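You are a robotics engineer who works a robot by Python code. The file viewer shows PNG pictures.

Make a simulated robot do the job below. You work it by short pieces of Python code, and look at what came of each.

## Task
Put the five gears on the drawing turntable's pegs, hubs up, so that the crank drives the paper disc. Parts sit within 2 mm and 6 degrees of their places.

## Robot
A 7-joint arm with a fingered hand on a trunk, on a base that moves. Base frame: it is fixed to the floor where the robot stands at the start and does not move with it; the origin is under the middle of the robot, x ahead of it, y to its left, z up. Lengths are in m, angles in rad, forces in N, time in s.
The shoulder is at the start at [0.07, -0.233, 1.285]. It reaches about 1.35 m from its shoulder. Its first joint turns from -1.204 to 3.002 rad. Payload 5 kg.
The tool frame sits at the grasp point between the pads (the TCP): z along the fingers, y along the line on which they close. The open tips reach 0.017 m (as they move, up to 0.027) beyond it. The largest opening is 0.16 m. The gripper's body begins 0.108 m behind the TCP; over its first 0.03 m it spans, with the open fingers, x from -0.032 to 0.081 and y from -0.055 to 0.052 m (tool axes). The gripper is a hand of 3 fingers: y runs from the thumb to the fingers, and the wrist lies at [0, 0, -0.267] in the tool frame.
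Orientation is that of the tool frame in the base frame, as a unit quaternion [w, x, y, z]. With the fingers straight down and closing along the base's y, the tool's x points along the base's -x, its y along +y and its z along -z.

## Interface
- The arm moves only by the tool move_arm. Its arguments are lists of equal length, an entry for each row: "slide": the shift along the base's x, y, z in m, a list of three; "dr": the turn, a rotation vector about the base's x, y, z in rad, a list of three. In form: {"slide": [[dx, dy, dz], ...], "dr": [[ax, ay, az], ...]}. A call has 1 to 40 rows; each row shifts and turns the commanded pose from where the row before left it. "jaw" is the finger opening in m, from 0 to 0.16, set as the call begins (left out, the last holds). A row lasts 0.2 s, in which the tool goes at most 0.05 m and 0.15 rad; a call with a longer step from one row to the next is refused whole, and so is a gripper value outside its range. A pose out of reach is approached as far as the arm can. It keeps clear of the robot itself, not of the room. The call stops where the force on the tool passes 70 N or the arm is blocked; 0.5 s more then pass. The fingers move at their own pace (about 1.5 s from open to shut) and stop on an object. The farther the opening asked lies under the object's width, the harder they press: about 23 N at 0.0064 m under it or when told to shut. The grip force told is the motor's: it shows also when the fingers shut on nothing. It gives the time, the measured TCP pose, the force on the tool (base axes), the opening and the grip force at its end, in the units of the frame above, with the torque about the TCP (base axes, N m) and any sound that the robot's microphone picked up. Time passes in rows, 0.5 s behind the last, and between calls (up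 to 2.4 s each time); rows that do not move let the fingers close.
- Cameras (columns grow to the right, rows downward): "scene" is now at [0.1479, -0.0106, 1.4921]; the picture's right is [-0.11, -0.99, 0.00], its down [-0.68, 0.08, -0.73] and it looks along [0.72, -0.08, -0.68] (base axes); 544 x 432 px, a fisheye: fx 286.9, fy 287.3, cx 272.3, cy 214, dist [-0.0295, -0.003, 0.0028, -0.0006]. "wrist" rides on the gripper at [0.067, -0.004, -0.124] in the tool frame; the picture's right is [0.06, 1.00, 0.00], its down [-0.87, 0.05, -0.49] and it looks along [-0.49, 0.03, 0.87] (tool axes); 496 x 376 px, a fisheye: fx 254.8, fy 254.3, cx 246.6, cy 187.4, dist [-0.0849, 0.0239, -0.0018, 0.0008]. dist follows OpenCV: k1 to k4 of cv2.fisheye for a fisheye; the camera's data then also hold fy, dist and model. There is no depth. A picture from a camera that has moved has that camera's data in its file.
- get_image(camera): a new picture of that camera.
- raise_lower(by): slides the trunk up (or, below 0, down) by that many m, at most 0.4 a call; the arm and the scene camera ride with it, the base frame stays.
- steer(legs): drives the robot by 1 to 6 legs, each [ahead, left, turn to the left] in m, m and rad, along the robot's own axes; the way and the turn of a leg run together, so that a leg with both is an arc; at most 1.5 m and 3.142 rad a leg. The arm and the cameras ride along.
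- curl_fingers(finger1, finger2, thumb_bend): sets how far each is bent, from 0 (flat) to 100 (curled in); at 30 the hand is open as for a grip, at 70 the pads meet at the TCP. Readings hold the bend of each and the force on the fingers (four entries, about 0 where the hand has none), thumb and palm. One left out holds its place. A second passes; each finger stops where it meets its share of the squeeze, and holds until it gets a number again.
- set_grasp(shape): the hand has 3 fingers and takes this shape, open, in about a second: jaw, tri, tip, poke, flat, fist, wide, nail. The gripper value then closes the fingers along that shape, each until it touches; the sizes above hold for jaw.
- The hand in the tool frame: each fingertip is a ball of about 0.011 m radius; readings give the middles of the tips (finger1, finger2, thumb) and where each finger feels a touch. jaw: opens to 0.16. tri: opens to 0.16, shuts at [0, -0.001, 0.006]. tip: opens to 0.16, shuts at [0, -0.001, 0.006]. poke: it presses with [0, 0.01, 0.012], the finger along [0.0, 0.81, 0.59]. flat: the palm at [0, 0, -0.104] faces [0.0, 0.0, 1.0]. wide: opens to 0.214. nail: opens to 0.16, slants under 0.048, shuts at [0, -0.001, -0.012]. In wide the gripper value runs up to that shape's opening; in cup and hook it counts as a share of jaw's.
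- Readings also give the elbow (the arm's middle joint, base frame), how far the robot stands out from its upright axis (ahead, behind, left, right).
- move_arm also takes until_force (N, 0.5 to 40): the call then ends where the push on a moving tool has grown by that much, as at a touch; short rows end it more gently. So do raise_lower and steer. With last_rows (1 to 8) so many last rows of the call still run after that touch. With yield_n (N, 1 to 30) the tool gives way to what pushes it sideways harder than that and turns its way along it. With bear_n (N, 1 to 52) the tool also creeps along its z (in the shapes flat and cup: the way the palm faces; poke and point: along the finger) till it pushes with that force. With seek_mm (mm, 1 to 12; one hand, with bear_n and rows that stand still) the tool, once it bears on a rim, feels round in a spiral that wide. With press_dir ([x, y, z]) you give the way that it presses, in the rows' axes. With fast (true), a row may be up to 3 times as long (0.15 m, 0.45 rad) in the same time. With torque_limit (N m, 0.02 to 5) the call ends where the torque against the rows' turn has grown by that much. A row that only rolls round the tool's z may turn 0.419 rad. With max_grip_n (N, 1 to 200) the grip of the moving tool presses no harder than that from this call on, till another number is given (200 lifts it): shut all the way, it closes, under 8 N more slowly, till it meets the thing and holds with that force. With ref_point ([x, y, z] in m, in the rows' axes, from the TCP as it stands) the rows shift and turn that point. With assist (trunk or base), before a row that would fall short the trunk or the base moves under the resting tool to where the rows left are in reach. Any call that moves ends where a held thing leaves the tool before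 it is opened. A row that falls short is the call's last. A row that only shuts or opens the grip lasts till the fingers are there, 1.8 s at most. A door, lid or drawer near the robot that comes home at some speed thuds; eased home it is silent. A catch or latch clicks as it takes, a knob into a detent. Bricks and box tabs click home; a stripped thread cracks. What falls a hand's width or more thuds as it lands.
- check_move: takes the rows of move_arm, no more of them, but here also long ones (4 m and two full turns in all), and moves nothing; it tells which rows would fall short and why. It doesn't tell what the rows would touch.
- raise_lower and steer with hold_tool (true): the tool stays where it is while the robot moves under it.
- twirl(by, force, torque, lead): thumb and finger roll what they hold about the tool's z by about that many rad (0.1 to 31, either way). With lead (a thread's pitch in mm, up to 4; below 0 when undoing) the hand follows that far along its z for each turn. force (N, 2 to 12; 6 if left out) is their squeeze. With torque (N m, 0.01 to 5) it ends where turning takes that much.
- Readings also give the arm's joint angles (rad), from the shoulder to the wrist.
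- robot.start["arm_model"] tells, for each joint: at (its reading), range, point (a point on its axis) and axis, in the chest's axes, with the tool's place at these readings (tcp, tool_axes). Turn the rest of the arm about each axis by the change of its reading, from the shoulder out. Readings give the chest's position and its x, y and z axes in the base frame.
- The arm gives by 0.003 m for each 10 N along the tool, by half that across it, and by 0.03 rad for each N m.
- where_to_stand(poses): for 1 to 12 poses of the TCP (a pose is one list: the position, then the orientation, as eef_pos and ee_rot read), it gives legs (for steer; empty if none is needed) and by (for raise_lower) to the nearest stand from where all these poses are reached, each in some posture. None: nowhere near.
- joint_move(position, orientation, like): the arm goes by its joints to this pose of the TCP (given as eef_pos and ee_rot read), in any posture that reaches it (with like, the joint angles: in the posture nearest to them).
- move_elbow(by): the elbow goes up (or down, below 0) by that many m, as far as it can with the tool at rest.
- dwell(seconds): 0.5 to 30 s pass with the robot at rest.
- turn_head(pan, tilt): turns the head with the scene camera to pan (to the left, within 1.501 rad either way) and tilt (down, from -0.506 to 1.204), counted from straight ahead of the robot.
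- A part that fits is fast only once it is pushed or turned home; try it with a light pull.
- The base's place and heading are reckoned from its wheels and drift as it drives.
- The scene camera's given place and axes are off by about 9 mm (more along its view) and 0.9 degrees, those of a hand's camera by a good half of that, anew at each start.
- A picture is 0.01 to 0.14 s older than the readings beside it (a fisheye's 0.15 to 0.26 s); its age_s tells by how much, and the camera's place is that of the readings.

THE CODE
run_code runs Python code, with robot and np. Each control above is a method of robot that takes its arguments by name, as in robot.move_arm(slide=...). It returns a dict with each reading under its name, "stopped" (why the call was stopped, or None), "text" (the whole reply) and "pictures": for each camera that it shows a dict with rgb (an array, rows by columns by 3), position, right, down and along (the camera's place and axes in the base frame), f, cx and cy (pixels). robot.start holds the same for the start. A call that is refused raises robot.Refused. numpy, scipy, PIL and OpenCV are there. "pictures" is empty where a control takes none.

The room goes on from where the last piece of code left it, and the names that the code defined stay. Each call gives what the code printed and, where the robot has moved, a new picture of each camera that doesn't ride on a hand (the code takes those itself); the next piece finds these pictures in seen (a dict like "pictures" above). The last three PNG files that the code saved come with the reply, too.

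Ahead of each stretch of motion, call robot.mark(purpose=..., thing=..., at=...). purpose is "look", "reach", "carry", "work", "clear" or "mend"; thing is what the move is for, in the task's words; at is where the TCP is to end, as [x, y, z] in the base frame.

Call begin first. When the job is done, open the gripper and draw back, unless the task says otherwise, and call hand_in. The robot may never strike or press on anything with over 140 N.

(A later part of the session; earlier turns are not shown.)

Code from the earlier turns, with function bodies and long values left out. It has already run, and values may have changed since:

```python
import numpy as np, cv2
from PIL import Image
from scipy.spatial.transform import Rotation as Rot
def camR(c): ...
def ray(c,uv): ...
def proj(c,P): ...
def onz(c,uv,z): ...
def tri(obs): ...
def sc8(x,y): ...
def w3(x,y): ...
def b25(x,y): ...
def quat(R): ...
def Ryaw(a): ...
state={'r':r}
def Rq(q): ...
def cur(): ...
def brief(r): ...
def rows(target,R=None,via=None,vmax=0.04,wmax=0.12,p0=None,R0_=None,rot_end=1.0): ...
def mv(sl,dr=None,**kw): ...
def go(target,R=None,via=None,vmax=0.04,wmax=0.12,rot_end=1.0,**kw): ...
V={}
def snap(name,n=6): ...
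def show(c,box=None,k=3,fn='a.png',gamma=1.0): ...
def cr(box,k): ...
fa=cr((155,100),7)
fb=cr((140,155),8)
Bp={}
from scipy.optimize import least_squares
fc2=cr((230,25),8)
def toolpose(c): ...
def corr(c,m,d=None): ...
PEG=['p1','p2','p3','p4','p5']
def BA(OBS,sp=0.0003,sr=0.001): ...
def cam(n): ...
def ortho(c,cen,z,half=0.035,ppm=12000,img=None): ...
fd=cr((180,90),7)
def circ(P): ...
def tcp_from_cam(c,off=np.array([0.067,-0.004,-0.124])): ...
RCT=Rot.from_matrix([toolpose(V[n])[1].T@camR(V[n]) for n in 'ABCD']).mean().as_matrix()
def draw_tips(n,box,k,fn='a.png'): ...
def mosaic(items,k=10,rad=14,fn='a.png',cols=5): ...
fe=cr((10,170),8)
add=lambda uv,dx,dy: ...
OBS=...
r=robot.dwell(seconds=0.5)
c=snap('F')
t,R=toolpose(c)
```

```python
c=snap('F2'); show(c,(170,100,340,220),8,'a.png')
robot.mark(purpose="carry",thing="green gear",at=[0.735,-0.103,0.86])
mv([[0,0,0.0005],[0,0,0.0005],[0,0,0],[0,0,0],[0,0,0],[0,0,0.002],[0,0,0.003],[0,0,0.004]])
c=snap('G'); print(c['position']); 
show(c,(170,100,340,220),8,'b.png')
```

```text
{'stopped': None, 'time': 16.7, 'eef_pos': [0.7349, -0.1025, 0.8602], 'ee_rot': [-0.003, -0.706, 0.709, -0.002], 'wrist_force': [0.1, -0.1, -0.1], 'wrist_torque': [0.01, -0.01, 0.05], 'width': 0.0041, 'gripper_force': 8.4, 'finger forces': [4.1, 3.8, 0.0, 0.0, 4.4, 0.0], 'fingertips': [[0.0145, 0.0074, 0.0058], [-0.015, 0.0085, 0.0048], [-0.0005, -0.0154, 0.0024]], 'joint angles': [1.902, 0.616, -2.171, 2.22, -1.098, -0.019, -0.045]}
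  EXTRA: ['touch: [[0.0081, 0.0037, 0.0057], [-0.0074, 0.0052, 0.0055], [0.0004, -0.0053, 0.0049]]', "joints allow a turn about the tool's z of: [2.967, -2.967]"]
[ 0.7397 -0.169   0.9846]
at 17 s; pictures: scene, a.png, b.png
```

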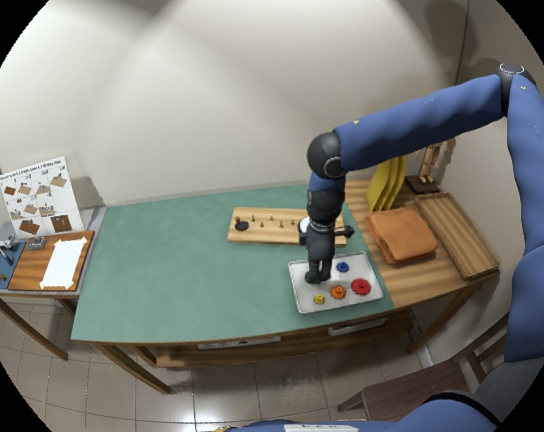

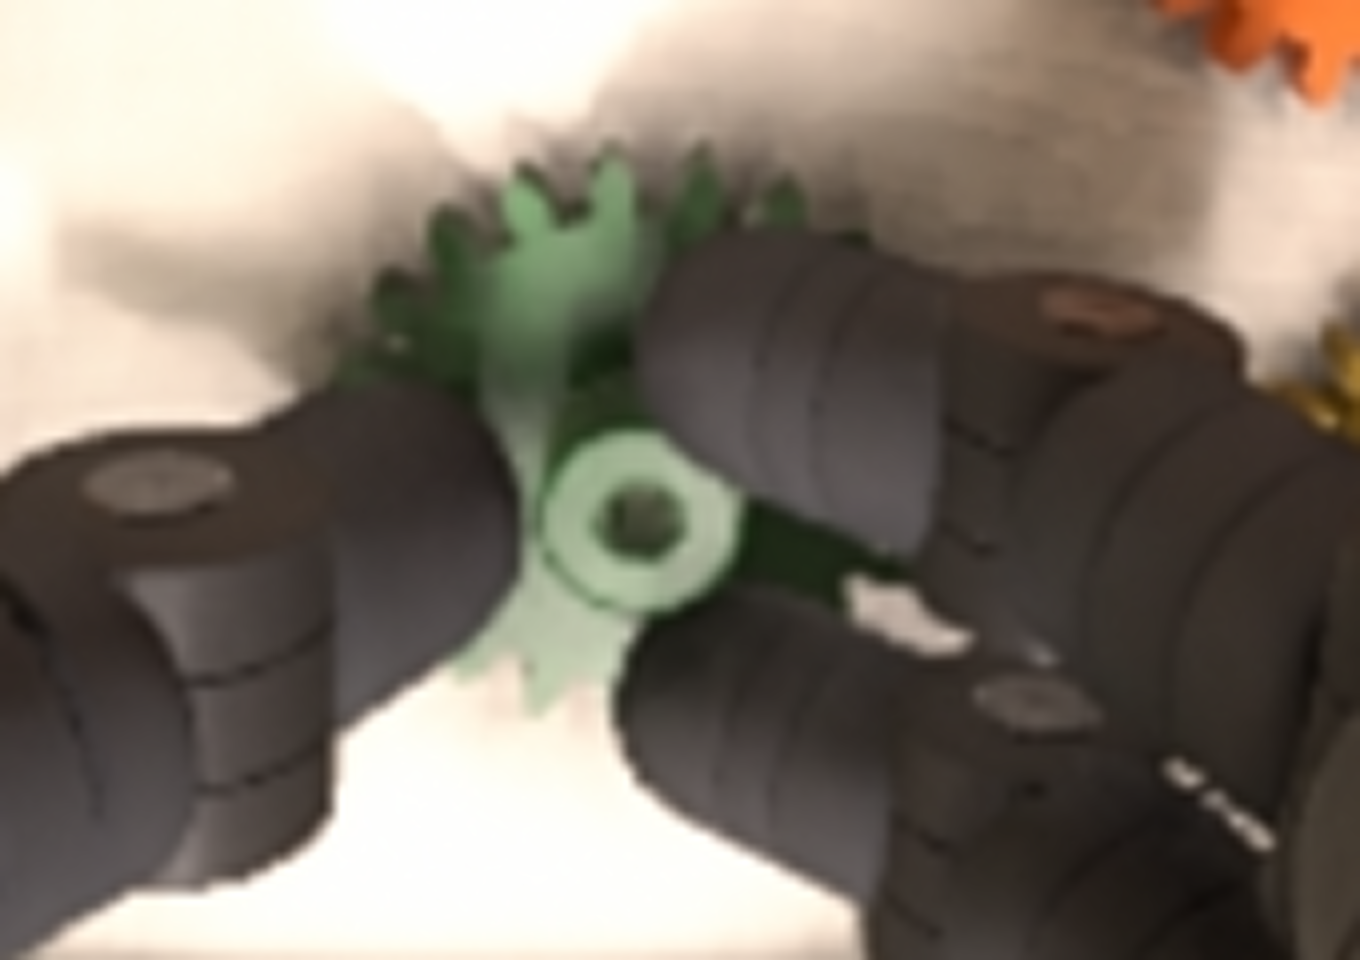

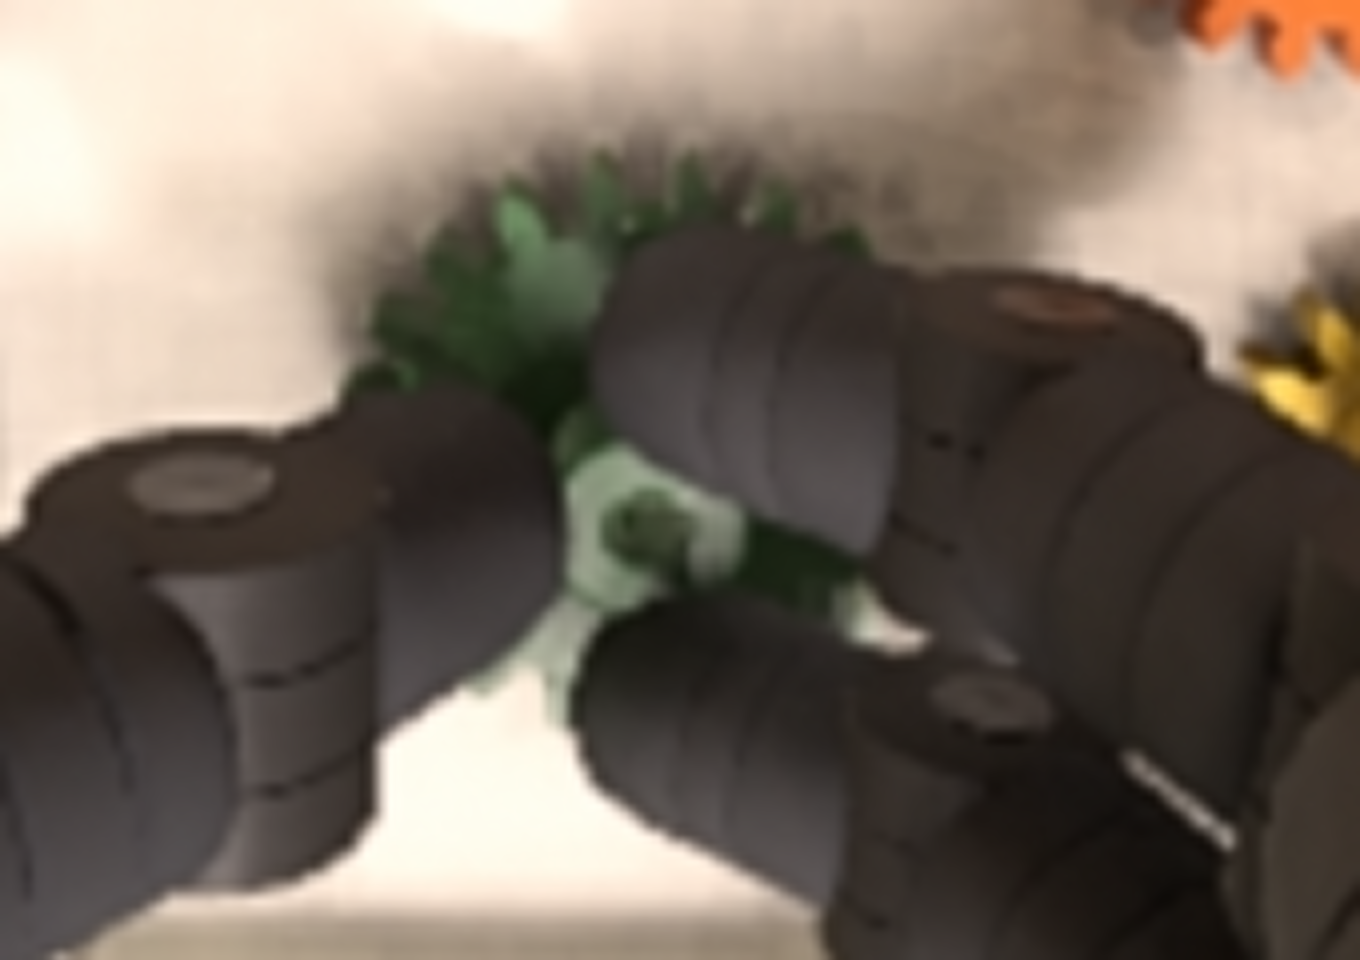

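```python
from scipy.ndimage import gaussian_filter, map_coordinates
from scipy.optimize import minimize
def BA(OBS,sp=0.0006,sr=0.0015,zc=None):
    views=sorted({o[0] for o in OBS}); free=sorted({o[1] for o in OBS if not(o[1][:2] in PEG or o[1] in('c0','c1','c2','c3'))})
    x0=list(np.zeros(6))+[0.824,0.024]+[v for k in PEG for v in Bp[k][:2]]+[0.838,-0.228,0.983,-0.25,1.053,0.12,0.898,0.142]+[0.823]+[0]*6*len(views)
    for f in free: x0+=list(tri([(V[o[0]],o[2]) for o in OBS if o[1]==f])[0])
    def unpack(x):
        P={}
        for i,k in enumerate(PEG):
            P[k+'b']=np.r_[x[8+2*i:10+2*i],x[6]];P[k+'t']=np.r_[x[8+2*i:10+2*i],x[6]+x[7]]
        for i in range(4): P['c%d'%i]=np.r_[x[18+2*i:20+2*i],x[26]]
        D={v:x[27+6*i:33+6*i] for i,v in enumerate(views)}
        b=27+6*len(views)
        for i,f in enumerate(free): P[f]=x[b+3*i:b+3*i+3]
        return x[:6],P,D
    byv={v:[o for o in OBS if o[0]==v] for v in views}
    def res(x):
        m,P,D=unpack(x); e=[]
        for v in views:
            c=corr(V[v],m,D[v]); o=byv[v]
            e.append(((proj(c,[P[a[1]] for a in o])-np.array([a[2] for a in o]))/np.array([a[3] for a in o])[:,None]).ravel())
        e+=[m[:3]/np.array([0.004,0.004,0.008]),m[3:]/0.006]+[np.r_[D[v][:3]/sp,D[v][3:]/sr] for v in views]
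        e.append([(P['hg'][2]-0.8435)/0.001,(P['ho'][2]-P['hg'][2])/0.0003,(P['hb'][2]-P['hg'][2])/0.0003])
        return np.concatenate(e)
    S=least_squares(res,np.array(x0),x_scale=0.001)
    m,P,D=unpack(S.x); cov=np.linalg.inv(S.jac.T@S.jac)
    print('rms',np.sqrt(np.mean(S.fun[:2*len(OBS)]**2)),'mount',m*1000,'sd',np.sqrt(np.diag(cov))[:10]*1000)
    return m,P,D,S
M,PP,D,S=BA(OBS)
for k in PP: print(k,PP[k])
print('mount shift in tool',RCT@M[:3])
def profile(N,m,wr=0.52,wp=0.42,wt=0.14,n=3):
    rp=m*N/2; rf=rp-1.2*m; ra=rp+m; p=np.pi*m
    base=[(rf,-0.5*p*rf/rp),(rf,-wr*p/2),(rp,-wp*p/2),(ra,-wt*p/2),(ra,wt*p/2),(rp,wp*p/2),(rf,wr*p/2)]
    pts=[]
    for i in range(N):
        for r_,s_ in base:
            a=2*np.pi*i/N+s_/r_; pts.append((r_*np.cos(a),r_*np.sin(a)))
    return np.array(pts)
def resample(P,step):
    Q=np.vstack([P,P[:1]]); L=np.r_[0,np.cumsum(np.linalg.norm(np.diff(Q,axis=0),axis=1))]
    s=np.arange(0,L[-1],step); f=lambda s:np.stack([np.interp(s%L[-1],L,Q[:,i]) for i in range(2)],1)
    T=f(s+step*.3)-f(s-step*.3); return f(s),T/np.linalg.norm(T,axis=1)[:,None]
def circle(r,n=40):
    a=np.arange(n)*2*np.pi/n; return np.stack([r*np.cos(a),r*np.sin(a)],1),np.stack([-np.sin(a),np.cos(a)],1)
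def grads(c,sig=0.6):
    key='g%.1f'%sig
    if key not in GC.setdefault(id(c['avg']),{}):
        I=np.sqrt(c['avg']+4)
        GC[id(c['avg'])][key]=(np.stack([gaussian_filter(I[...,i],sig,order=(0,1)) for i in range(3)]),np.stack([gaussian_filter(I[...,i],sig,order=(1,0)) for i in range(3)]))
    return GC[id(c['avg'])][key]
GC={}
def edge(c,P,T,sig=0.6,sat=2.0):
    uv=proj(c,P); t=proj(c,P+T*1e-4)-uv; t/=np.linalg.norm(t,axis=1)[:,None]
    gx,gy=grads(c,sig); co=[uv[:,1],uv[:,0]]
    e=sum((map_coordinates(gx[i],co,order=1)*t[:,1]-map_coordinates(gy[i],co,order=1)*t[:,0])**2 for i in range(3))
    return np.tanh(np.sqrt(e)/sat),uv
GP=dict(m=0.00222,hub=0.0122,rh=0.0077,rb=0.0033,T=0.007)
def gear_pts(N,pose,gp=GP,hub=True,step=0.0007):
    # pose: x,y,z of the top face's centre, phase, tilt x, tilt y
    R=Rot.from_rotvec([pose[4],pose[5],0]).as_matrix()@Rot.from_rotvec([0,0,pose[3]]).as_matrix()
    parts=[resample(profile(N,gp['m']),step)+(0,)]
    if hub: parts+=[circle(gp['rh'],60)+(gp['hub'],),circle(gp['rb'],40)+(gp['hub'],)]
    P=np.vstack([np.c_[p,np.full(len(p),z)] for p,t,z in parts])@R.T+pose[:3]
    T=np.vstack([np.c_[t,np.zeros(len(t))] for p,t,z in parts])@R.T
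    return P,T
def overlay(c,Ps,box,k=8,fn='a.png',gamma=1.0,mask=None):
    a=show(c,box,k,None,gamma).copy()
    for P in Ps:
        uv=proj(c,P)
        if mask is not None: uv=uv[okpts(mask,uv)]
        for u in ((uv-box[:2]+.5)*k-.5).round().astype(int): cv2.circle(a,(int(u[0]),int(u[1])),1,(255,0,255),-1)
    if fn: Image.fromarray(a).save(fn)
    return a
def okpts(mask,uv):
    u=uv.round().astype(int); ins=(u[:,0]>1)&(u[:,0]<494)&(u[:,1]>1)&(u[:,1]<374)
    o=np.zeros(len(u),bool); o[ins]=mask[u[ins,1],u[ins,0]]; return o
def fitgear(c,N,pose,free=(0,1,3),mask=None,gp=GP,hub=True,scan=True,gfree=()):
    pose=np.array(pose,float); free=list(free); sc=np.array([1e-3,1e-3,2e-3,0.3/N*2,0.03,0.03])
    mask=np.ones((376,496),bool) if mask is None else mask
    def score(p,g,sig,ok=None):
        P,T=gear_pts(N,p,g,hub,step=0.0007*g['m']/gp['m']); e,uv=edge(c,P,T,sig)
        w=okpts(mask,uv) if ok is None or len(ok)!=len(e) else ok
        return e[w].mean(),w
    if scan:
        ph=np.linspace(0,2*np.pi/N,16,endpoint=False)
        s=[score(np.r_[pose[:3],f,pose[4:]],gp,0.8)[0] for f in ph]; pose[3]=ph[int(np.argmax(s))]
    g=dict(gp)
    for sig in (0.9,0.6):
        ok=score(pose,g,sig)[1]
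        def mk(x):
            p=pose.copy(); p[free]+=x[:len(free)]*sc[free]; gg=dict(g)
            for i,kk in enumerate(gfree): gg[kk]=g[kk]*(1+0.02*x[len(free)+i])
            return p,gg
        n=len(free)+len(gfree)
        o=minimize(lambda x:-score(*mk(x),sig,ok)[0],np.zeros(n),method='Nelder-Mead',options=dict(initial_simplex=np.vstack([np.zeros(n),0.5*np.eye(n)]),xatol=0.01,fatol=1e-5,maxiter=1500))
        pose,g=mk(o.x)
    return pose,g,-o.fun
cD=cam('D')
p0=np.r_[PP['hg'][:2],0.8313,0,0,0]
pg,g,s=fitgear(cD,21,p0,gfree=('m','hub','rh','rb')); print(pg,g,s)
a1=overlay(cD,[gear_pts(21,pg,g)[0]],(200,105,300,205),7,None)
pb,g2,s=fitgear(cD,15,np.r_[PP['hb'][:2],0.8313,0,0,0],gfree=('m','hub','rh','rb')); print(pb,g2,s)
a2=overlay(cD,[gear_pts(15,pb,g2)[0]],(165,0,265,100),7,None)
Image.fromarray(np.hstack([a1,a2])).save('a.png')
```

```text
rms 0.5001000628032122 mount [  1.0591   3.1585  -8.1905 -11.3946  -1.5964  -2.0825] sd [1.4665 1.6077 2.3269 2.7285 3.7975 5.0562 2.7612 0.3172 1.643  2.3645]
p1b [0.9705 0.0521 0.8365]
p1t [0.9705 0.0521 0.86  ]
p2b [0.9434 0.0254 0.8365]
p2t [0.9434 0.0254 0.86  ]
p3b [ 0.968  -0.008   0.8365]
p3t [ 0.968 -0.008  0.86 ]
p4b [ 0.9329 -0.0363  0.8365]
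p4t [ 0.9329 -0.0363  0.86  ]
p5b [ 0.9411 -0.0735  0.8365]
p5t [ 0.9411 -0.0735  0.86  ]
c0 [ 0.8386 -0.2266  0.8357]
c1 [ 0.9856 -0.251   0.8357]
c2 [1.047  0.1154 0.8357]
c3 [0.8977 0.1378 0.8357]
hb [ 0.7588 -0.1957  0.8433]
hg [ 0.7324 -0.1065  0.8433]
ho [ 0.6787 -0.1635  0.8433]
mount shift in tool [ 0.0013  0.001  -0.0087]
[ 0.7323 -0.1064  0.8313  0.0374  0.      0.    ] {'m': np.float64(0.002238781838685327), 'hub': np.float64(0.01232958848371878), 'rh': np.float64(0.008115536084229037), 'rb': np.float64(0.0031732829500295814), 'T': 0.007} 0.5830515573948244
[ 0.7591 -0.1959  0.8313  0.3141  0.      0.    ] {'m': np.float64(0.002238468460508265), 'hub': np.float64(0.012944594956597291), 'rh': np.float64(0.007869435414633903), 'rb': np.float64(0.0031204318101371313), 'T': 0.007} 0.5744959261804177
at 17 s; pictures: a.png
```

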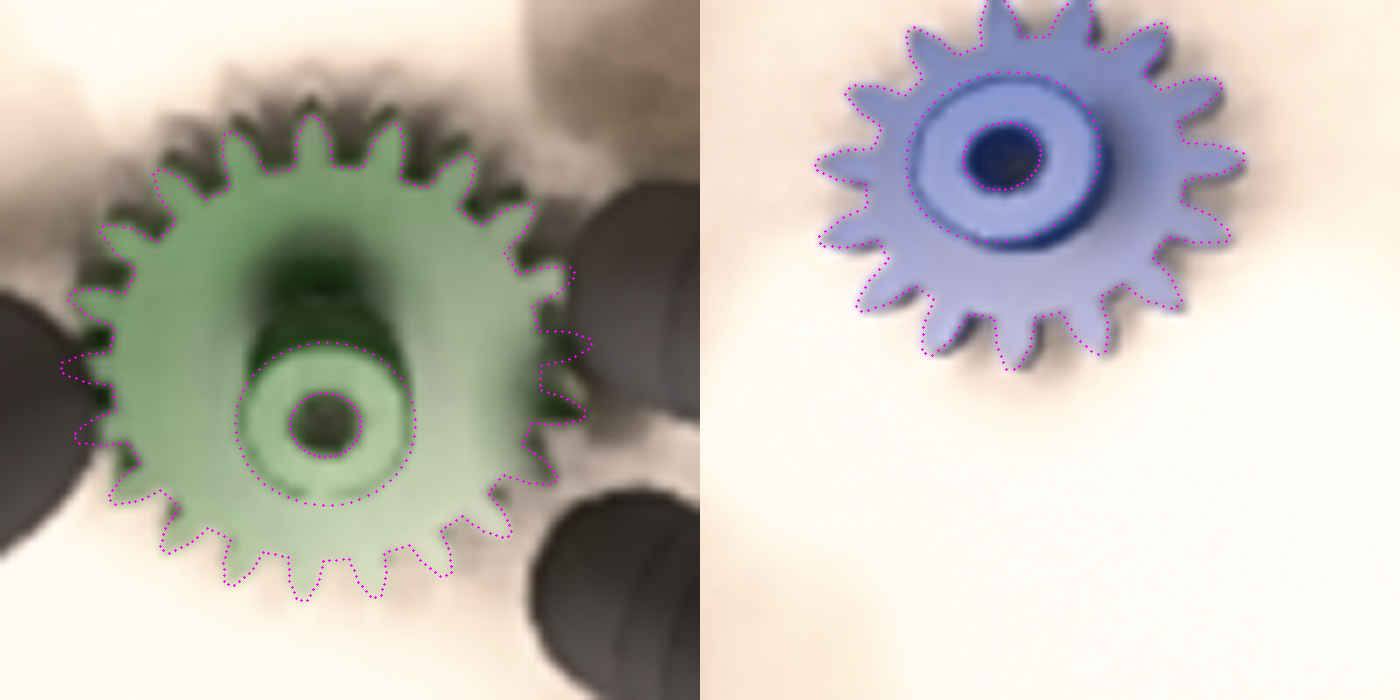

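```python
GP.update(m=0.00224,hub=0.0125,rh=0.0079,rb=0.00315)
def fmask(c,thr=95,dil=2):
    a=c['avg']; dark=(a.max(2)<thr)&((a.max(2)-a.min(2))<32)&(a[...,1]<a[...,0]+3)
    dark=cv2.morphologyEx(dark.astype(np.uint8),cv2.MORPH_OPEN,np.ones((5,5),np.uint8))
    return cv2.dilate(dark,np.ones((2*dil+1,2*dil+1),np.uint8))==0
cA=cam('A');cB=cam('B')
print(tri([(cA,fa(1345,345)),(cB,fb(988,872))]), 'handle',tri([(cA,fa(1497,470)),(cB,fb(1032,1065))]))
ims=[]
mA=np.ones((376,496),bool); mA[135:,364:]=False; mA[148:175,353:]=False;mA[143:,80:130]=False
for c,m_,box in [(cA,mA,(315,115,385,185)),(cB,None,(228,228,298,298))]:
  for N in (18,):
    p,g,s=fitgear(c,N,[0.9455,0.0895,0.8445,0,0,0],hub=False,mask=m_,gfree=('m',)); print(N,p,g['m'],s)
    ims.append(overlay(c,[gear_pts(N,p,g,False)[0]],box,10,None))
Image.fromarray(np.hstack(ims)).save('a.png')
print(tri([(cA,w3(347,323)),(cB,w3(398,348))]))
Image.fromarray(np.hstack([ortho(cA,[0.912,-0.138],0.8445,0.06,6000),ortho(cB,[0.912,-0.138],0.8445,0.06,6000)])).save('b.png')
cG=cam('G'); mG=fmask(cG)
t,R=tcp_from_cam(V['G'])
p,g,s=fitgear(cG,21,[0.7325,-0.1035,0.8415,0,0,0],free=(0,1,2,3,4,5),mask=mG); print(p,s, R.T@(p[:3]-t))
overlay(cG,[gear_pts(21,p,g)[0]],(200,105,300,205),9,'c.png',gamma=0.7,mask=mG);
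```

```text
(array([0.947 , 0.0912, 0.8411]), [array([ 0.3, -0.3]), array([-0.3,  0. ])]) handle (array([0.9508, 0.1039, 0.8719]), [array([ 0.5, -0.5]), array([-0.6,  0. ])])
18 [0.9463 0.0901 0.8445 0.0087 0.     0.    ] 0.002303301548418939 0.7005163511525794
18 [0.9467 0.0907 0.8445 0.3522 0.     0.    ] 0.0023195784909344564 0.6420576212930518
(array([ 0.9127, -0.136 ,  0.8495]), [array([ 0.7, -0.9]), array([-1.1,  0.3])])
[ 0.7328 -0.1044  0.839   0.1197 -0.0006 -0.0075] 0.5201370743880049 [0.0017 0.003  0.0213]
at 17 s; pictures: a.png, b.png, c.png
```

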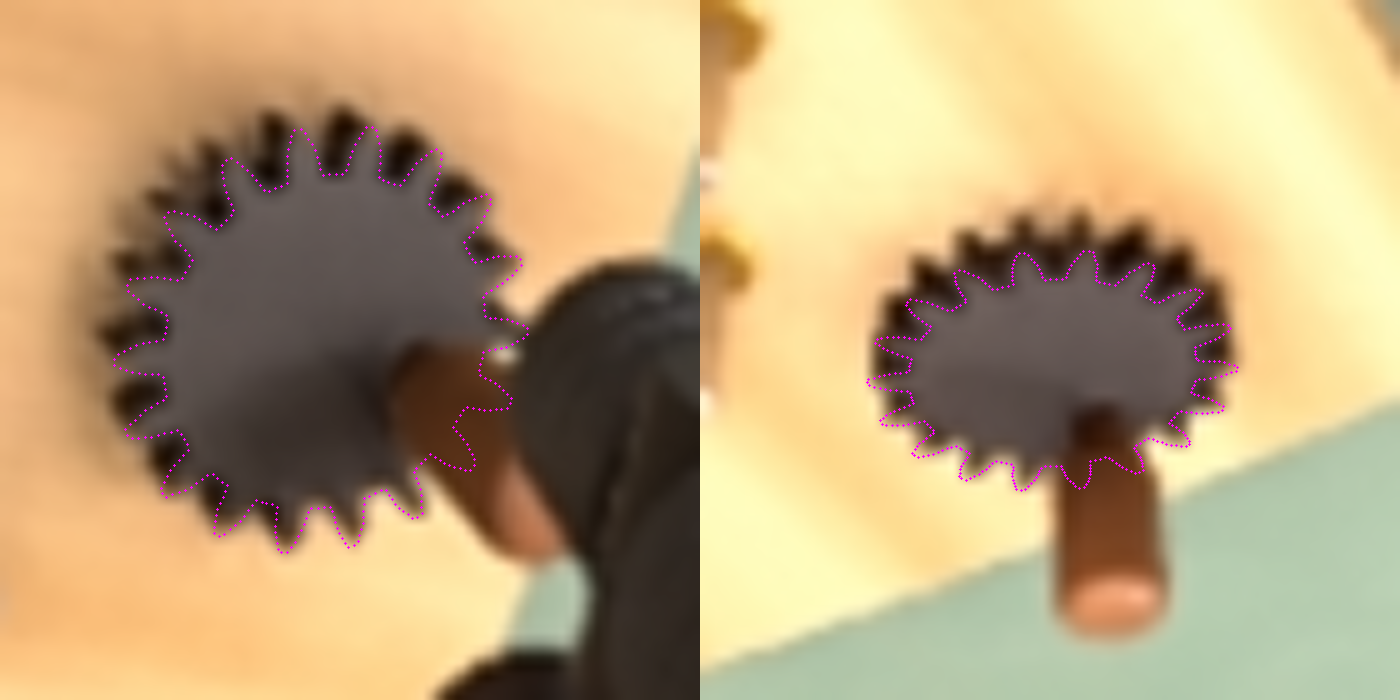

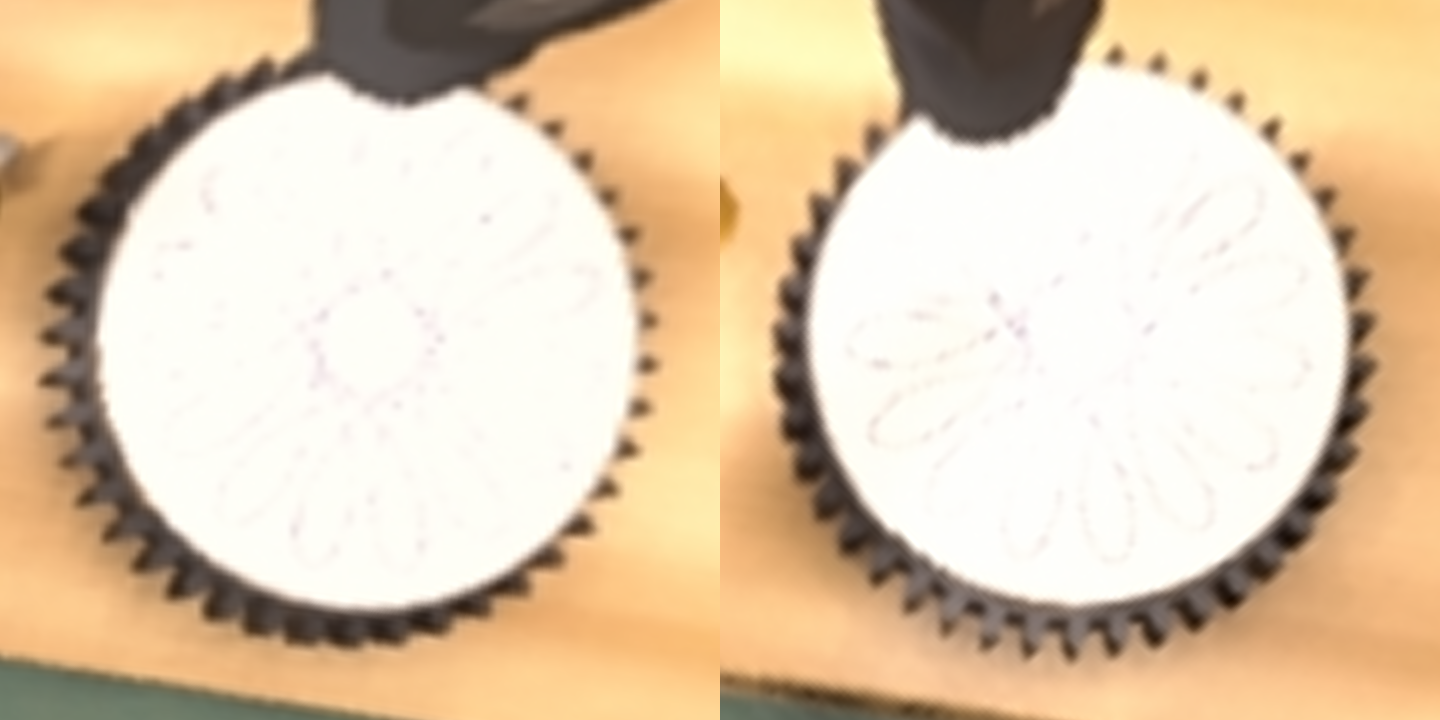

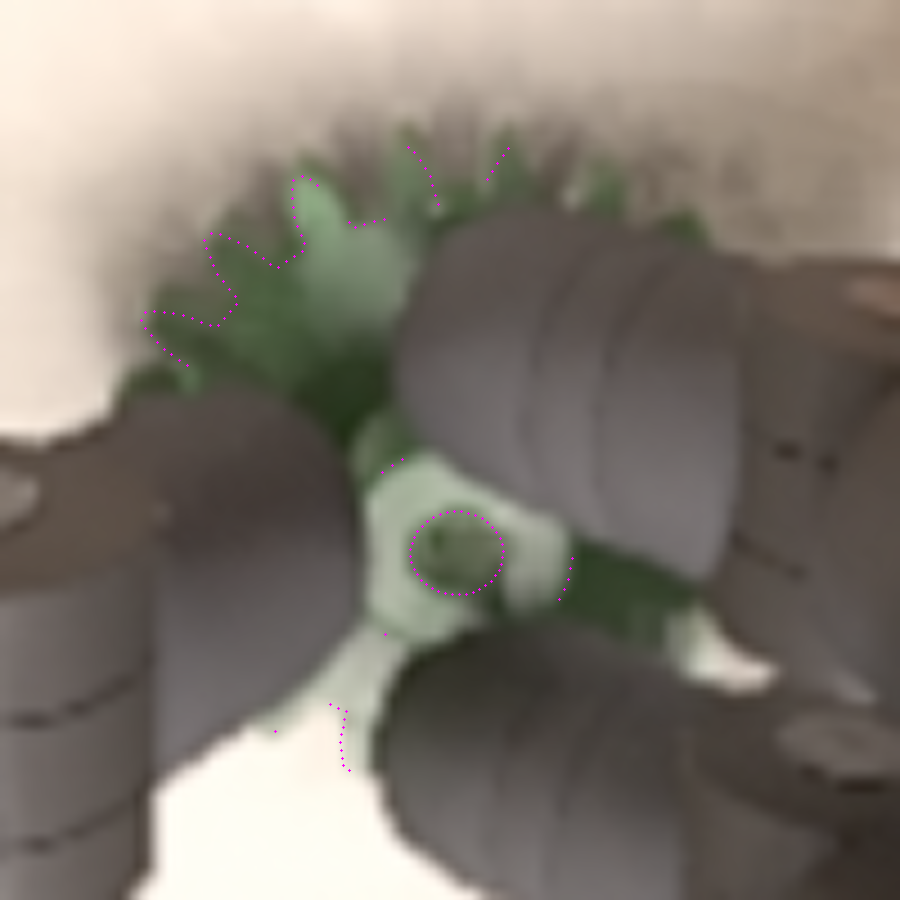

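```python
robot.mark(purpose="carry",thing="green gear",at=[0.972,0.054,0.905])
go([0.82,-0.07,0.915],Ryaw(np.radians(92)),via=[[0.735,-0.1025,0.915]],vmax=0.03)
c=snap('H'); show(c)
```

```text
{'stopped': None, 'time': 18.2, 'eef_pos': [0.821, -0.0684, 0.9145], 'ee_rot': [0.001, 0.718, -0.696, 0.0], 'wrist_force': [0.4, -0.5, -0.1], 'wrist_torque': [0.02, 0.03, 0.02], 'width': 0.0041, 'gripper_force': 8.7, 'finger forces': [4.2, 4.0, 0.0, 0.0, 4.4, 0.0], 'fingertips': [[0.0145, 0.0074, 0.0058], [-0.015, 0.0085, 0.0048], [-0.0005, -0.0154, 0.0024]], 'joint angles': [1.958, 0.545, -2.119, 2.046, -1.127, 0.138, -0.161]}
  EXTRA: ['touch: [[0.0085, 0.0038, 0.0062], [-0.007, 0.0053, 0.0057], [-0.0001, -0.0044, 0.0057]]', "joints allow a turn about the tool's z of: [3.142, -2.793]"]
at 18 s; pictures: scene, a.png
```

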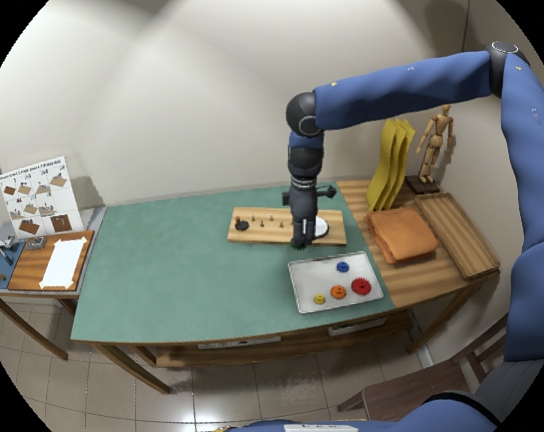

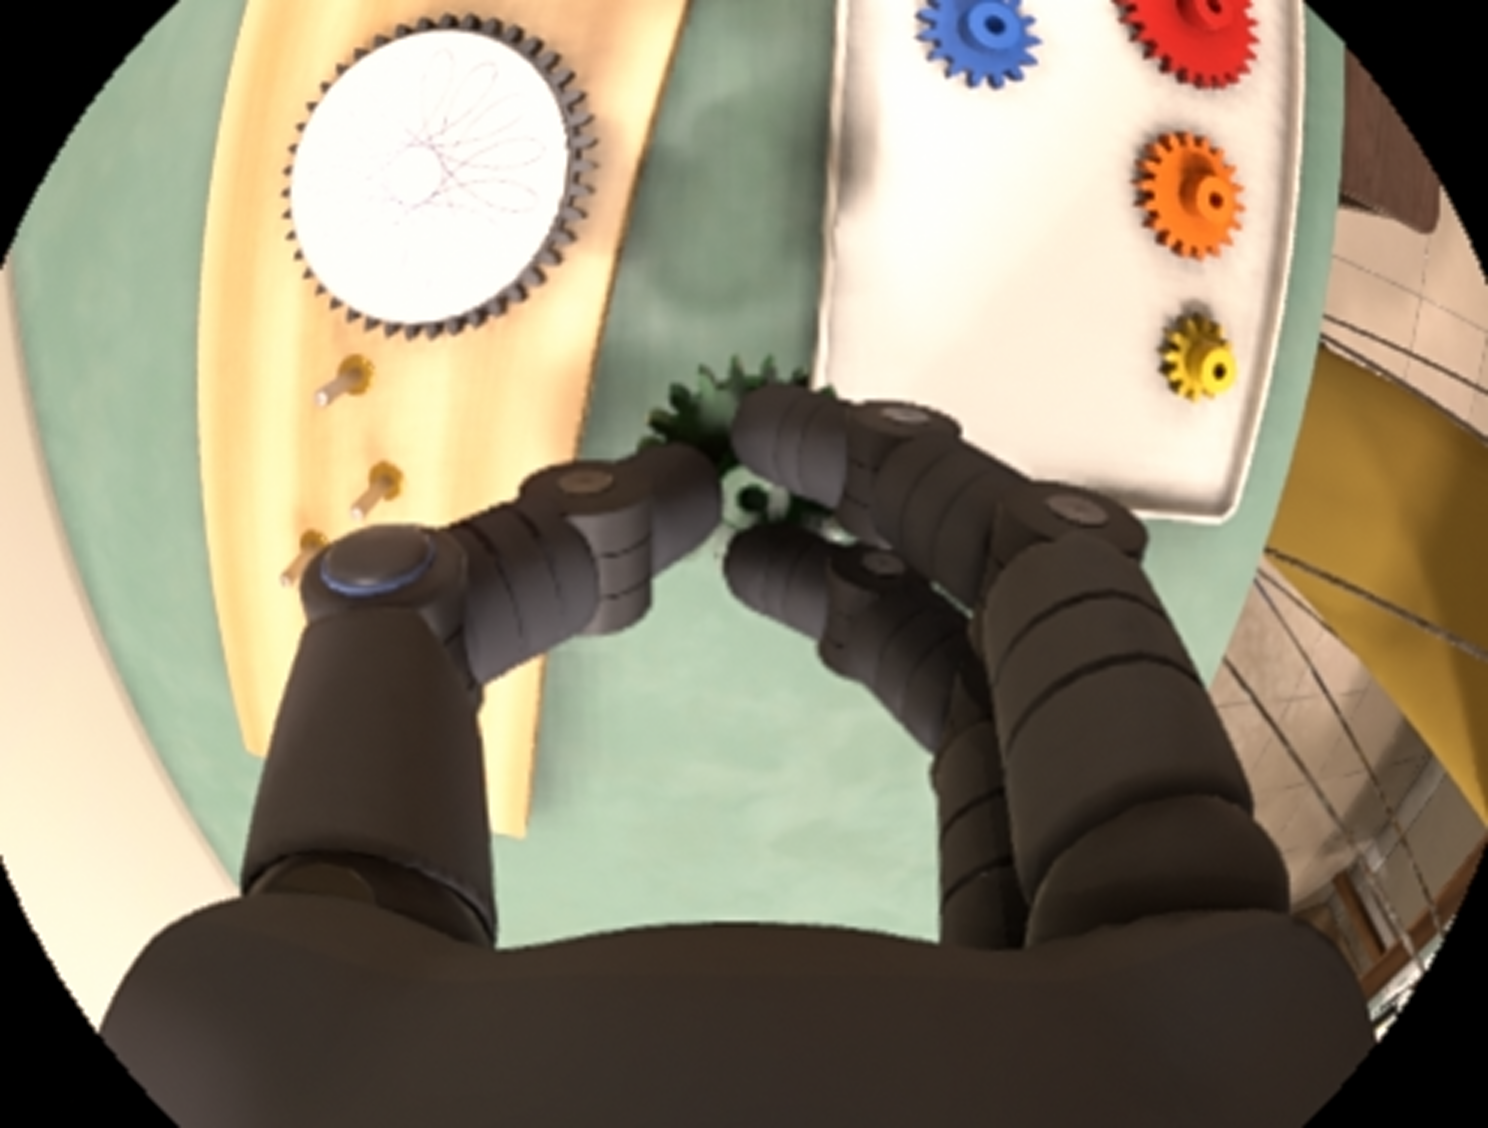

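```python
cH=cam('H')
keys=['p5b','p5t','p4b','p4t','p3t','c2','c3','hb','ho']
items=[('H',proj(cH,PP[k])[0]) for k in keys]+[('H',w3(1218,371)),('C',fc2(1118,939)),('H',w3(1212,8))]
mosaic(items,k=12,rad=12,cols=4)
```

```text
at 18 s; pictures: a.png
```

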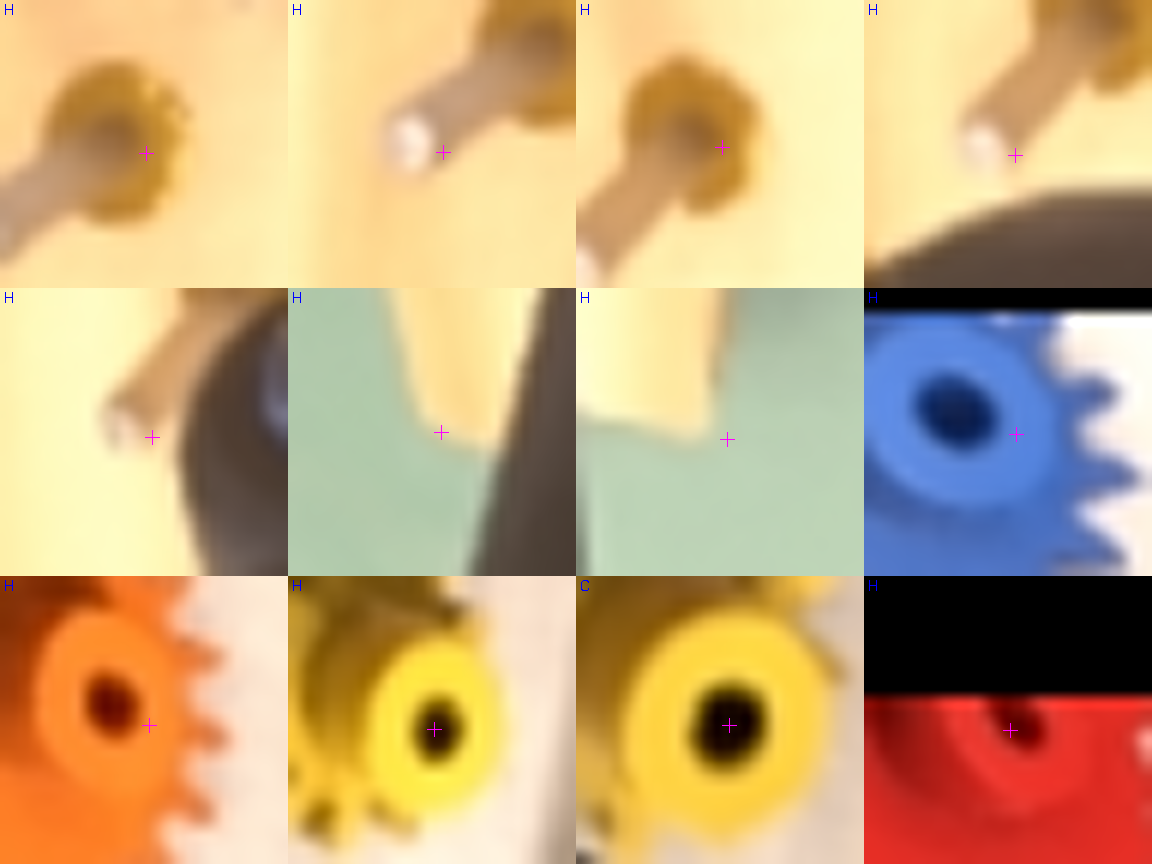

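```python
def unmos(items,clicks,k=12,rad=12,cols=4):
    out=[]
    for i,((n,uv),cl) in enumerate(zip(items,clicks)):
        if cl is None: out.append(None); continue
        x0,y0=int(round(uv[0]))-rad,int(round(uv[1]))-rad; W=2*rad*k
        out.append((x0+(cl[0]-(i%cols)*W+.5)/k-.5,y0+(cl[1]-(i//cols)*W+.5)/k-.5))
    return out
cl=unmos(items,[(116,142),(409,144),(692,134),(984,144),(121,424),(424,440),(703,443),(957,412),(112,706),(437,730),(729,726),None])
for (n,_),k,u in zip(items,keys+['hy','hy'],cl): OBS.append((n,k,u,0.6 if k[0]=='c' else 0.35))
for sp,sr in [(0.0006,0.0015),(0.001,0.002),(0.001,0.004)]:
    M,PP,D,S=BA(OBS,sp,sr)
    for k in ['p1b','p1t','p5b','c0','ho','hb','hg','hy']: print(k,PP[k])
    for v in D: print(v,D[v]*1000)
    print('cost',2*S.cost,len(S.fun)-len(S.x),'p1-p5',np.linalg.norm(PP['p1b']-PP['p5b']),'ho-hb',np.linalg.norm(PP['ho']-PP['hb']))
t,R=toolpose(V['H']);print(R.T@(V['H']['position']-t))
```

```text
rms 0.5083422546797104 mount [  1.609    6.5059 -11.6043 -11.7981  -2.4134   4.7954] sd [1.006  1.1652 1.5752 2.5441 3.3725 4.3129 1.7121 0.2479 1.2746 1.5294]
p1b [0.9731 0.0535 0.8394]
p1t [0.9731 0.0535 0.8631]
p5b [ 0.9426 -0.0729  0.8394]
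c0 [ 0.8382 -0.2262  0.8387]
ho [ 0.676  -0.1618  0.8431]
hb [ 0.7585 -0.1955  0.8431]
hg [ 0.7318 -0.1034  0.8431]
hy [ 0.6606 -0.1046  0.8429]
A [ 0.0711  0.1368 -0.2181  0.1112  0.1388 -0.6984]
B [ 0.0823 -0.2343  0.0132  0.1843  0.195  -0.4472]
C [ 1.0663  0.2059  0.4818  0.3302 -1.676   0.5598]
D [-0.507   0.0513  0.0365  1.4832 -0.7692  1.7176]
E [ 0.2913 -0.7054 -0.3314 -0.8626  0.2504 -1.308 ]
H [-1.0041  0.5458  0.1467 -0.1272  1.8757 -0.1624]
cost 66.14997766545818 120 p1-p5 0.13005034369560495 ho-hb 0.08908593133319204
rms 0.4907790239632372 mount [  1.1914   5.8697 -11.0431 -11.1226  -1.5222   2.0471] sd [1.3716 1.4074 1.9539 2.7512 3.6713 4.8683 1.797  0.297  1.6282 2.1427]
p1b [0.972  0.0527 0.8395]
p1t [0.972  0.0527 0.8632]
p5b [ 0.942  -0.0731  0.8395]
c0 [ 0.8385 -0.226   0.839 ]
ho [ 0.6769 -0.1624  0.8432]
hb [ 0.7591 -0.1957  0.8432]
hg [ 0.7323 -0.1041  0.8432]
hy [ 0.6614 -0.1054  0.8428]
A [ 0.1143  0.0835 -0.3879 -0.1056  0.2166 -1.0609]
B [ 0.1463 -0.1702  0.0128  0.717   0.4325 -0.5133]
C [ 1.1683  0.204   0.6712  0.1913 -1.3881  0.8141]
D [-0.4314 -0.0641  0.0814  2.0564 -1.2897  1.8715]
E [ 0.4164 -0.8033 -0.1843 -0.4859  0.1107 -1.2594]
H [-1.4139  0.7501  0.1371 -0.5693  1.8791 -0.1329]
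cost 54.6871269855616 120 p1-p5 0.1293855959653313 ho-hb 0.08865412631307618
rms 0.46562365244294734 mount [  0.71     5.6072 -10.4261 -10.3878  -1.928    1.7599] sd [1.4401 1.4636 2.0162 3.0623 3.8744 5.0149 1.8955 0.3111 1.7947 2.3032]
p1b [0.9712 0.0515 0.8403]
p1t [0.9712 0.0515 0.8638]
p5b [ 0.9414 -0.0735  0.8403]
c0 [ 0.8383 -0.2252  0.8401]
ho [ 0.6779 -0.1623  0.8432]
hb [ 0.7597 -0.1955  0.8432]
hg [ 0.733  -0.1043  0.8432]
hy [ 0.6626 -0.1057  0.8432]
A [ 0.0909  0.0705 -0.3515 -0.4258  0.7627 -2.3803]
B [ 0.1572 -0.1686  0.0894  2.1756  1.3901 -1.2013]
C [ 0.9795  0.2556  0.6609  0.5643 -2.6917  1.0004]
D [-0.3801 -0.2345 -0.0049  4.2911 -2.112   2.2344]
E [ 0.3926 -0.6547 -0.0257 -0.2125 -1.0687 -1.2592]
H [-1.2401  0.7316 -0.0534  0.0811  3.692   0.5112]
cost 48.258804791973674 120 p1-p5 0.1285705000016418 ho-hb 0.08824741923484844
[ 0.0695 -0.0038 -0.1248]
at 18 s; pictures: none, as the robot has not moved
```

```python
M,PP,D,S=BA(OBS,0.0008,0.002)
cD=cam('D');cA=cam('A');cB=cam('B')
pg,g,s=fitgear(cD,21,np.r_[PP['hg'][:2],0.8307,0,0,0],gfree=('m','hub','rh','rb'),mask=fmask(cD)); print(pg,g,s)
pb,g2,s=fitgear(cD,15,np.r_[PP['hb'][:2],0.8307,0,0,0],gfree=('m','hub','rh','rb')); print(pb,g2,s)
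for z in (0.845,0.847,0.849):
  for c,m_ in [(cA,mA),(cB,None)]:
    p,g,s=fitgear(c,18,[0.948,0.0915,z,0,0,0],hub=False,mask=m_,gfree=('m',)); print(p,g['m'],s)
print([np.linalg.norm(PP[a+'b']-PP[b+'b'])*2/n for a,b,n in zip(PEG,PEG[1:],(33,36,39,33))])
tgt=np.r_[PP['p1t'][:2]+[0.0025,0.0015],0.903]
robot.mark(purpose="carry",thing="green gear",at=list(tgt))
go(tgt,Ryaw(np.radians(95)),via=[[0.93,0.02,0.925]],vmax=0.035)
c=snap('I'); show(c)
```

```text
rms 0.49259665446629797 mount [  1.3387   6.1137 -11.2522 -11.3698  -1.9621   3.0848] sd [1.204  1.2968 1.7742 2.6949 3.5699 4.6841 1.7734 0.2749 1.482  1.8768]
[ 0.732  -0.1036  0.8307  0.0321  0.      0.    ] {'m': np.float64(0.0023174940833311417), 'hub': np.float64(0.01258758145314547), 'rh': np.float64(0.008378591595149337), 'rb': np.float64(0.003247228197247321), 'T': 0.007} 0.5955095400508494
[ 0.7592 -0.1958  0.8307  0.3082  0.      0.    ] {'m': np.float64(0.00230379330349541), 'hub': np.float64(0.013434501732328965), 'rh': np.float64(0.008084626299193931), 'rb': np.float64(0.00323018202309193), 'T': 0.007} 0.5748661684453164
[0.9492 0.0926 0.845  0.3539 0.     0.    ] 0.0023450224677155755 0.7040430878170828
[0.9487 0.0914 0.845  0.2155 0.     0.    ] 0.0023954923823781915 0.5730884037739081
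[0.9485 0.0917 0.847  0.0035 0.     0.    ] 0.002323211841612101 0.7006011635102314
[0.9492 0.0926 0.847  0.3461 0.     0.    ] 0.002336844662078351 0.6419201638843728
[0.9478 0.0907 0.849  0.0034 0.     0.    ] 0.002301872628572916 0.700600920559986
[ 0.9478  0.0907  0.849  -0.0058  0.      0.    ] 0.0023219142579483138 0.641438663295016
[np.float64(0.002319281737296748), np.float64(0.0023202686039954477), np.float64(0.002324428630947273), np.float64(0.002316203142084496)]
{'stopped': None, 'time': 20.4, 'eef_pos': [0.9759, 0.0531, 0.903], 'ee_rot': [-0.006, 0.739, -0.674, -0.002], 'wrist_force': [-0.4, 0.6, -0.3], 'wrist_torque': [0.05, -0.01, -0.02], 'width': 0.0025, 'gripper_force': 8.0, 'finger forces': [5.4, 4.6, 0.0, 0.1, 5.5, 0.1], 'fingertips': [[0.0155, 0.0062, 0.0061], [-0.0152, 0.0071, 0.0052], [-0.0005, -0.0154, 0.0024]], 'joint angles': [1.871, 0.262, -2.1, 1.573, -1.11, 0.281, -0.36]}
  EXTRA: ['touch: [[0.0085, 0.0024, 0.0058], [-0.0074, 0.0034, 0.0058], [0.0001, -0.006, 0.0066]]', "joints allow a turn about the tool's z of: [3.491, -2.793]"]
at 20 s; pictures: scene, a.png
```

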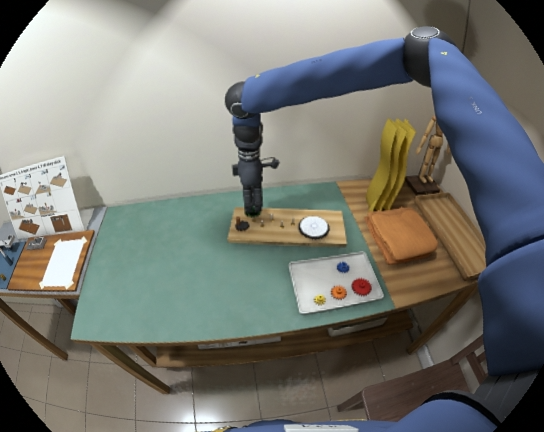

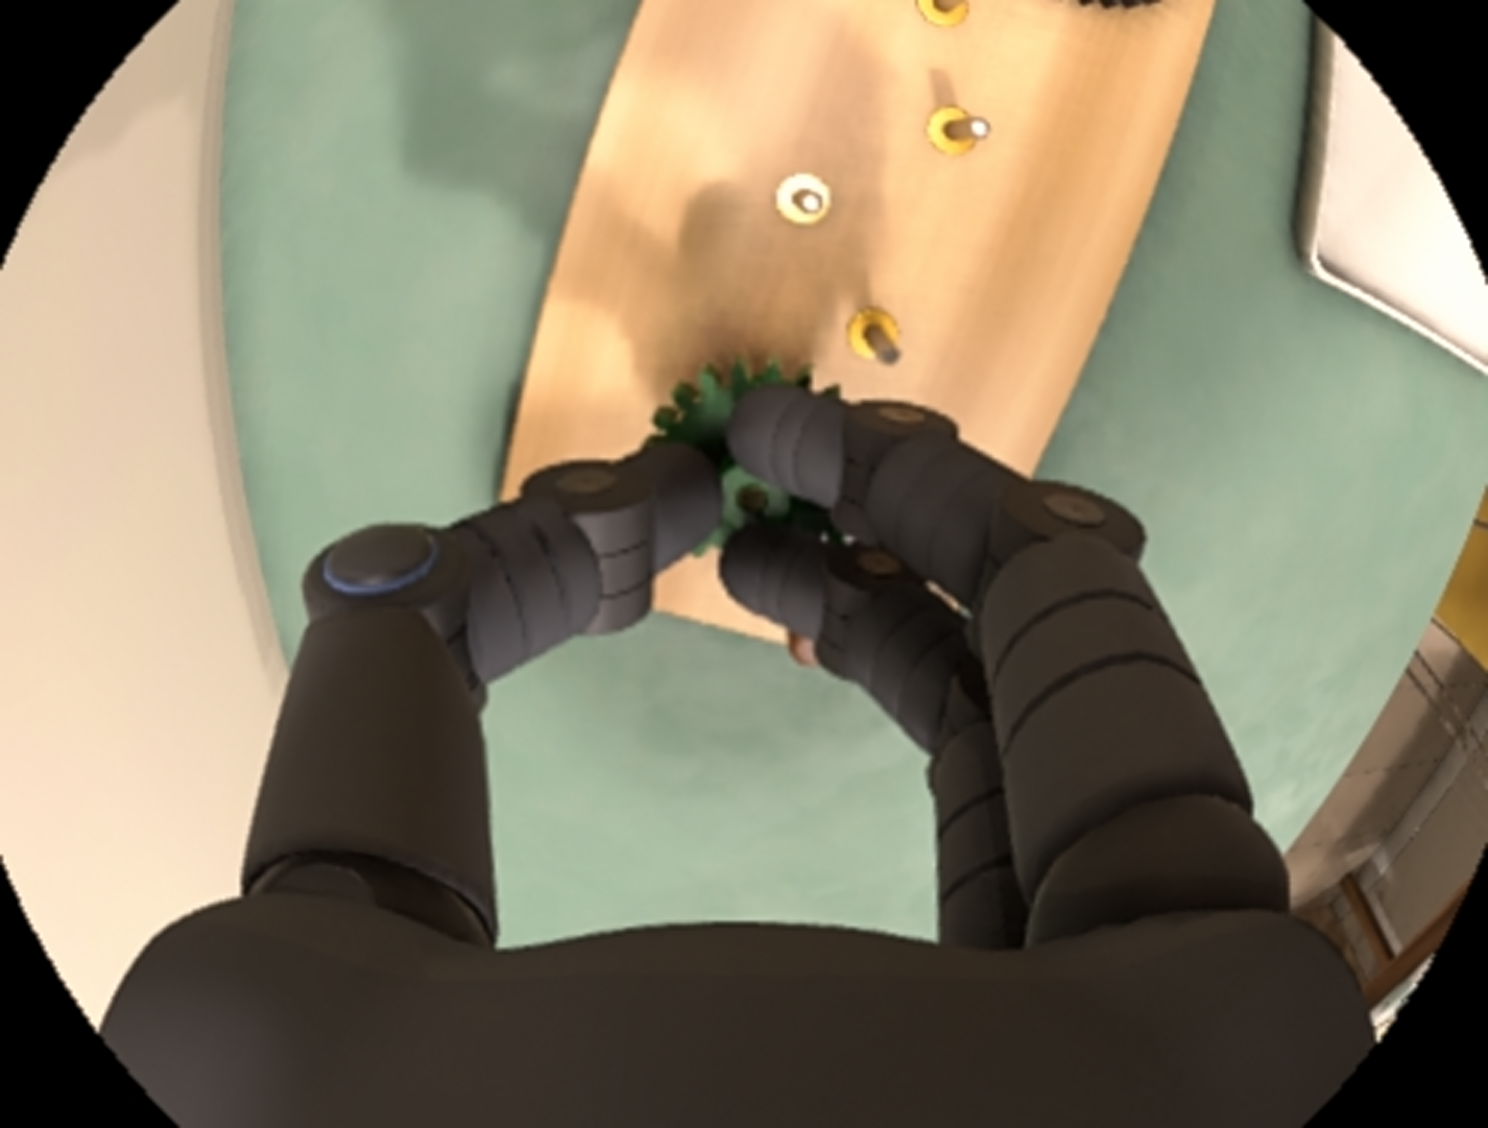

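```python
GP.update(m=0.002315,hub=0.0128,rh=0.0082,rb=0.00324)
box=(205,110,295,200)
Image.fromarray(np.hstack([show(V[n],box,7,None,0.6) for n in ('H','I')])).save('b.png')
cI=cam('I')
keys=['p2b','p2t','p3b','p3t','p4b','p4t','p5b']
items=[('I',proj(cI,PP[k])[0]) for k in keys]
mosaic(items,k=12,rad=14,cols=4)
```

```text
at 20 s; pictures: b.png, a.png
```

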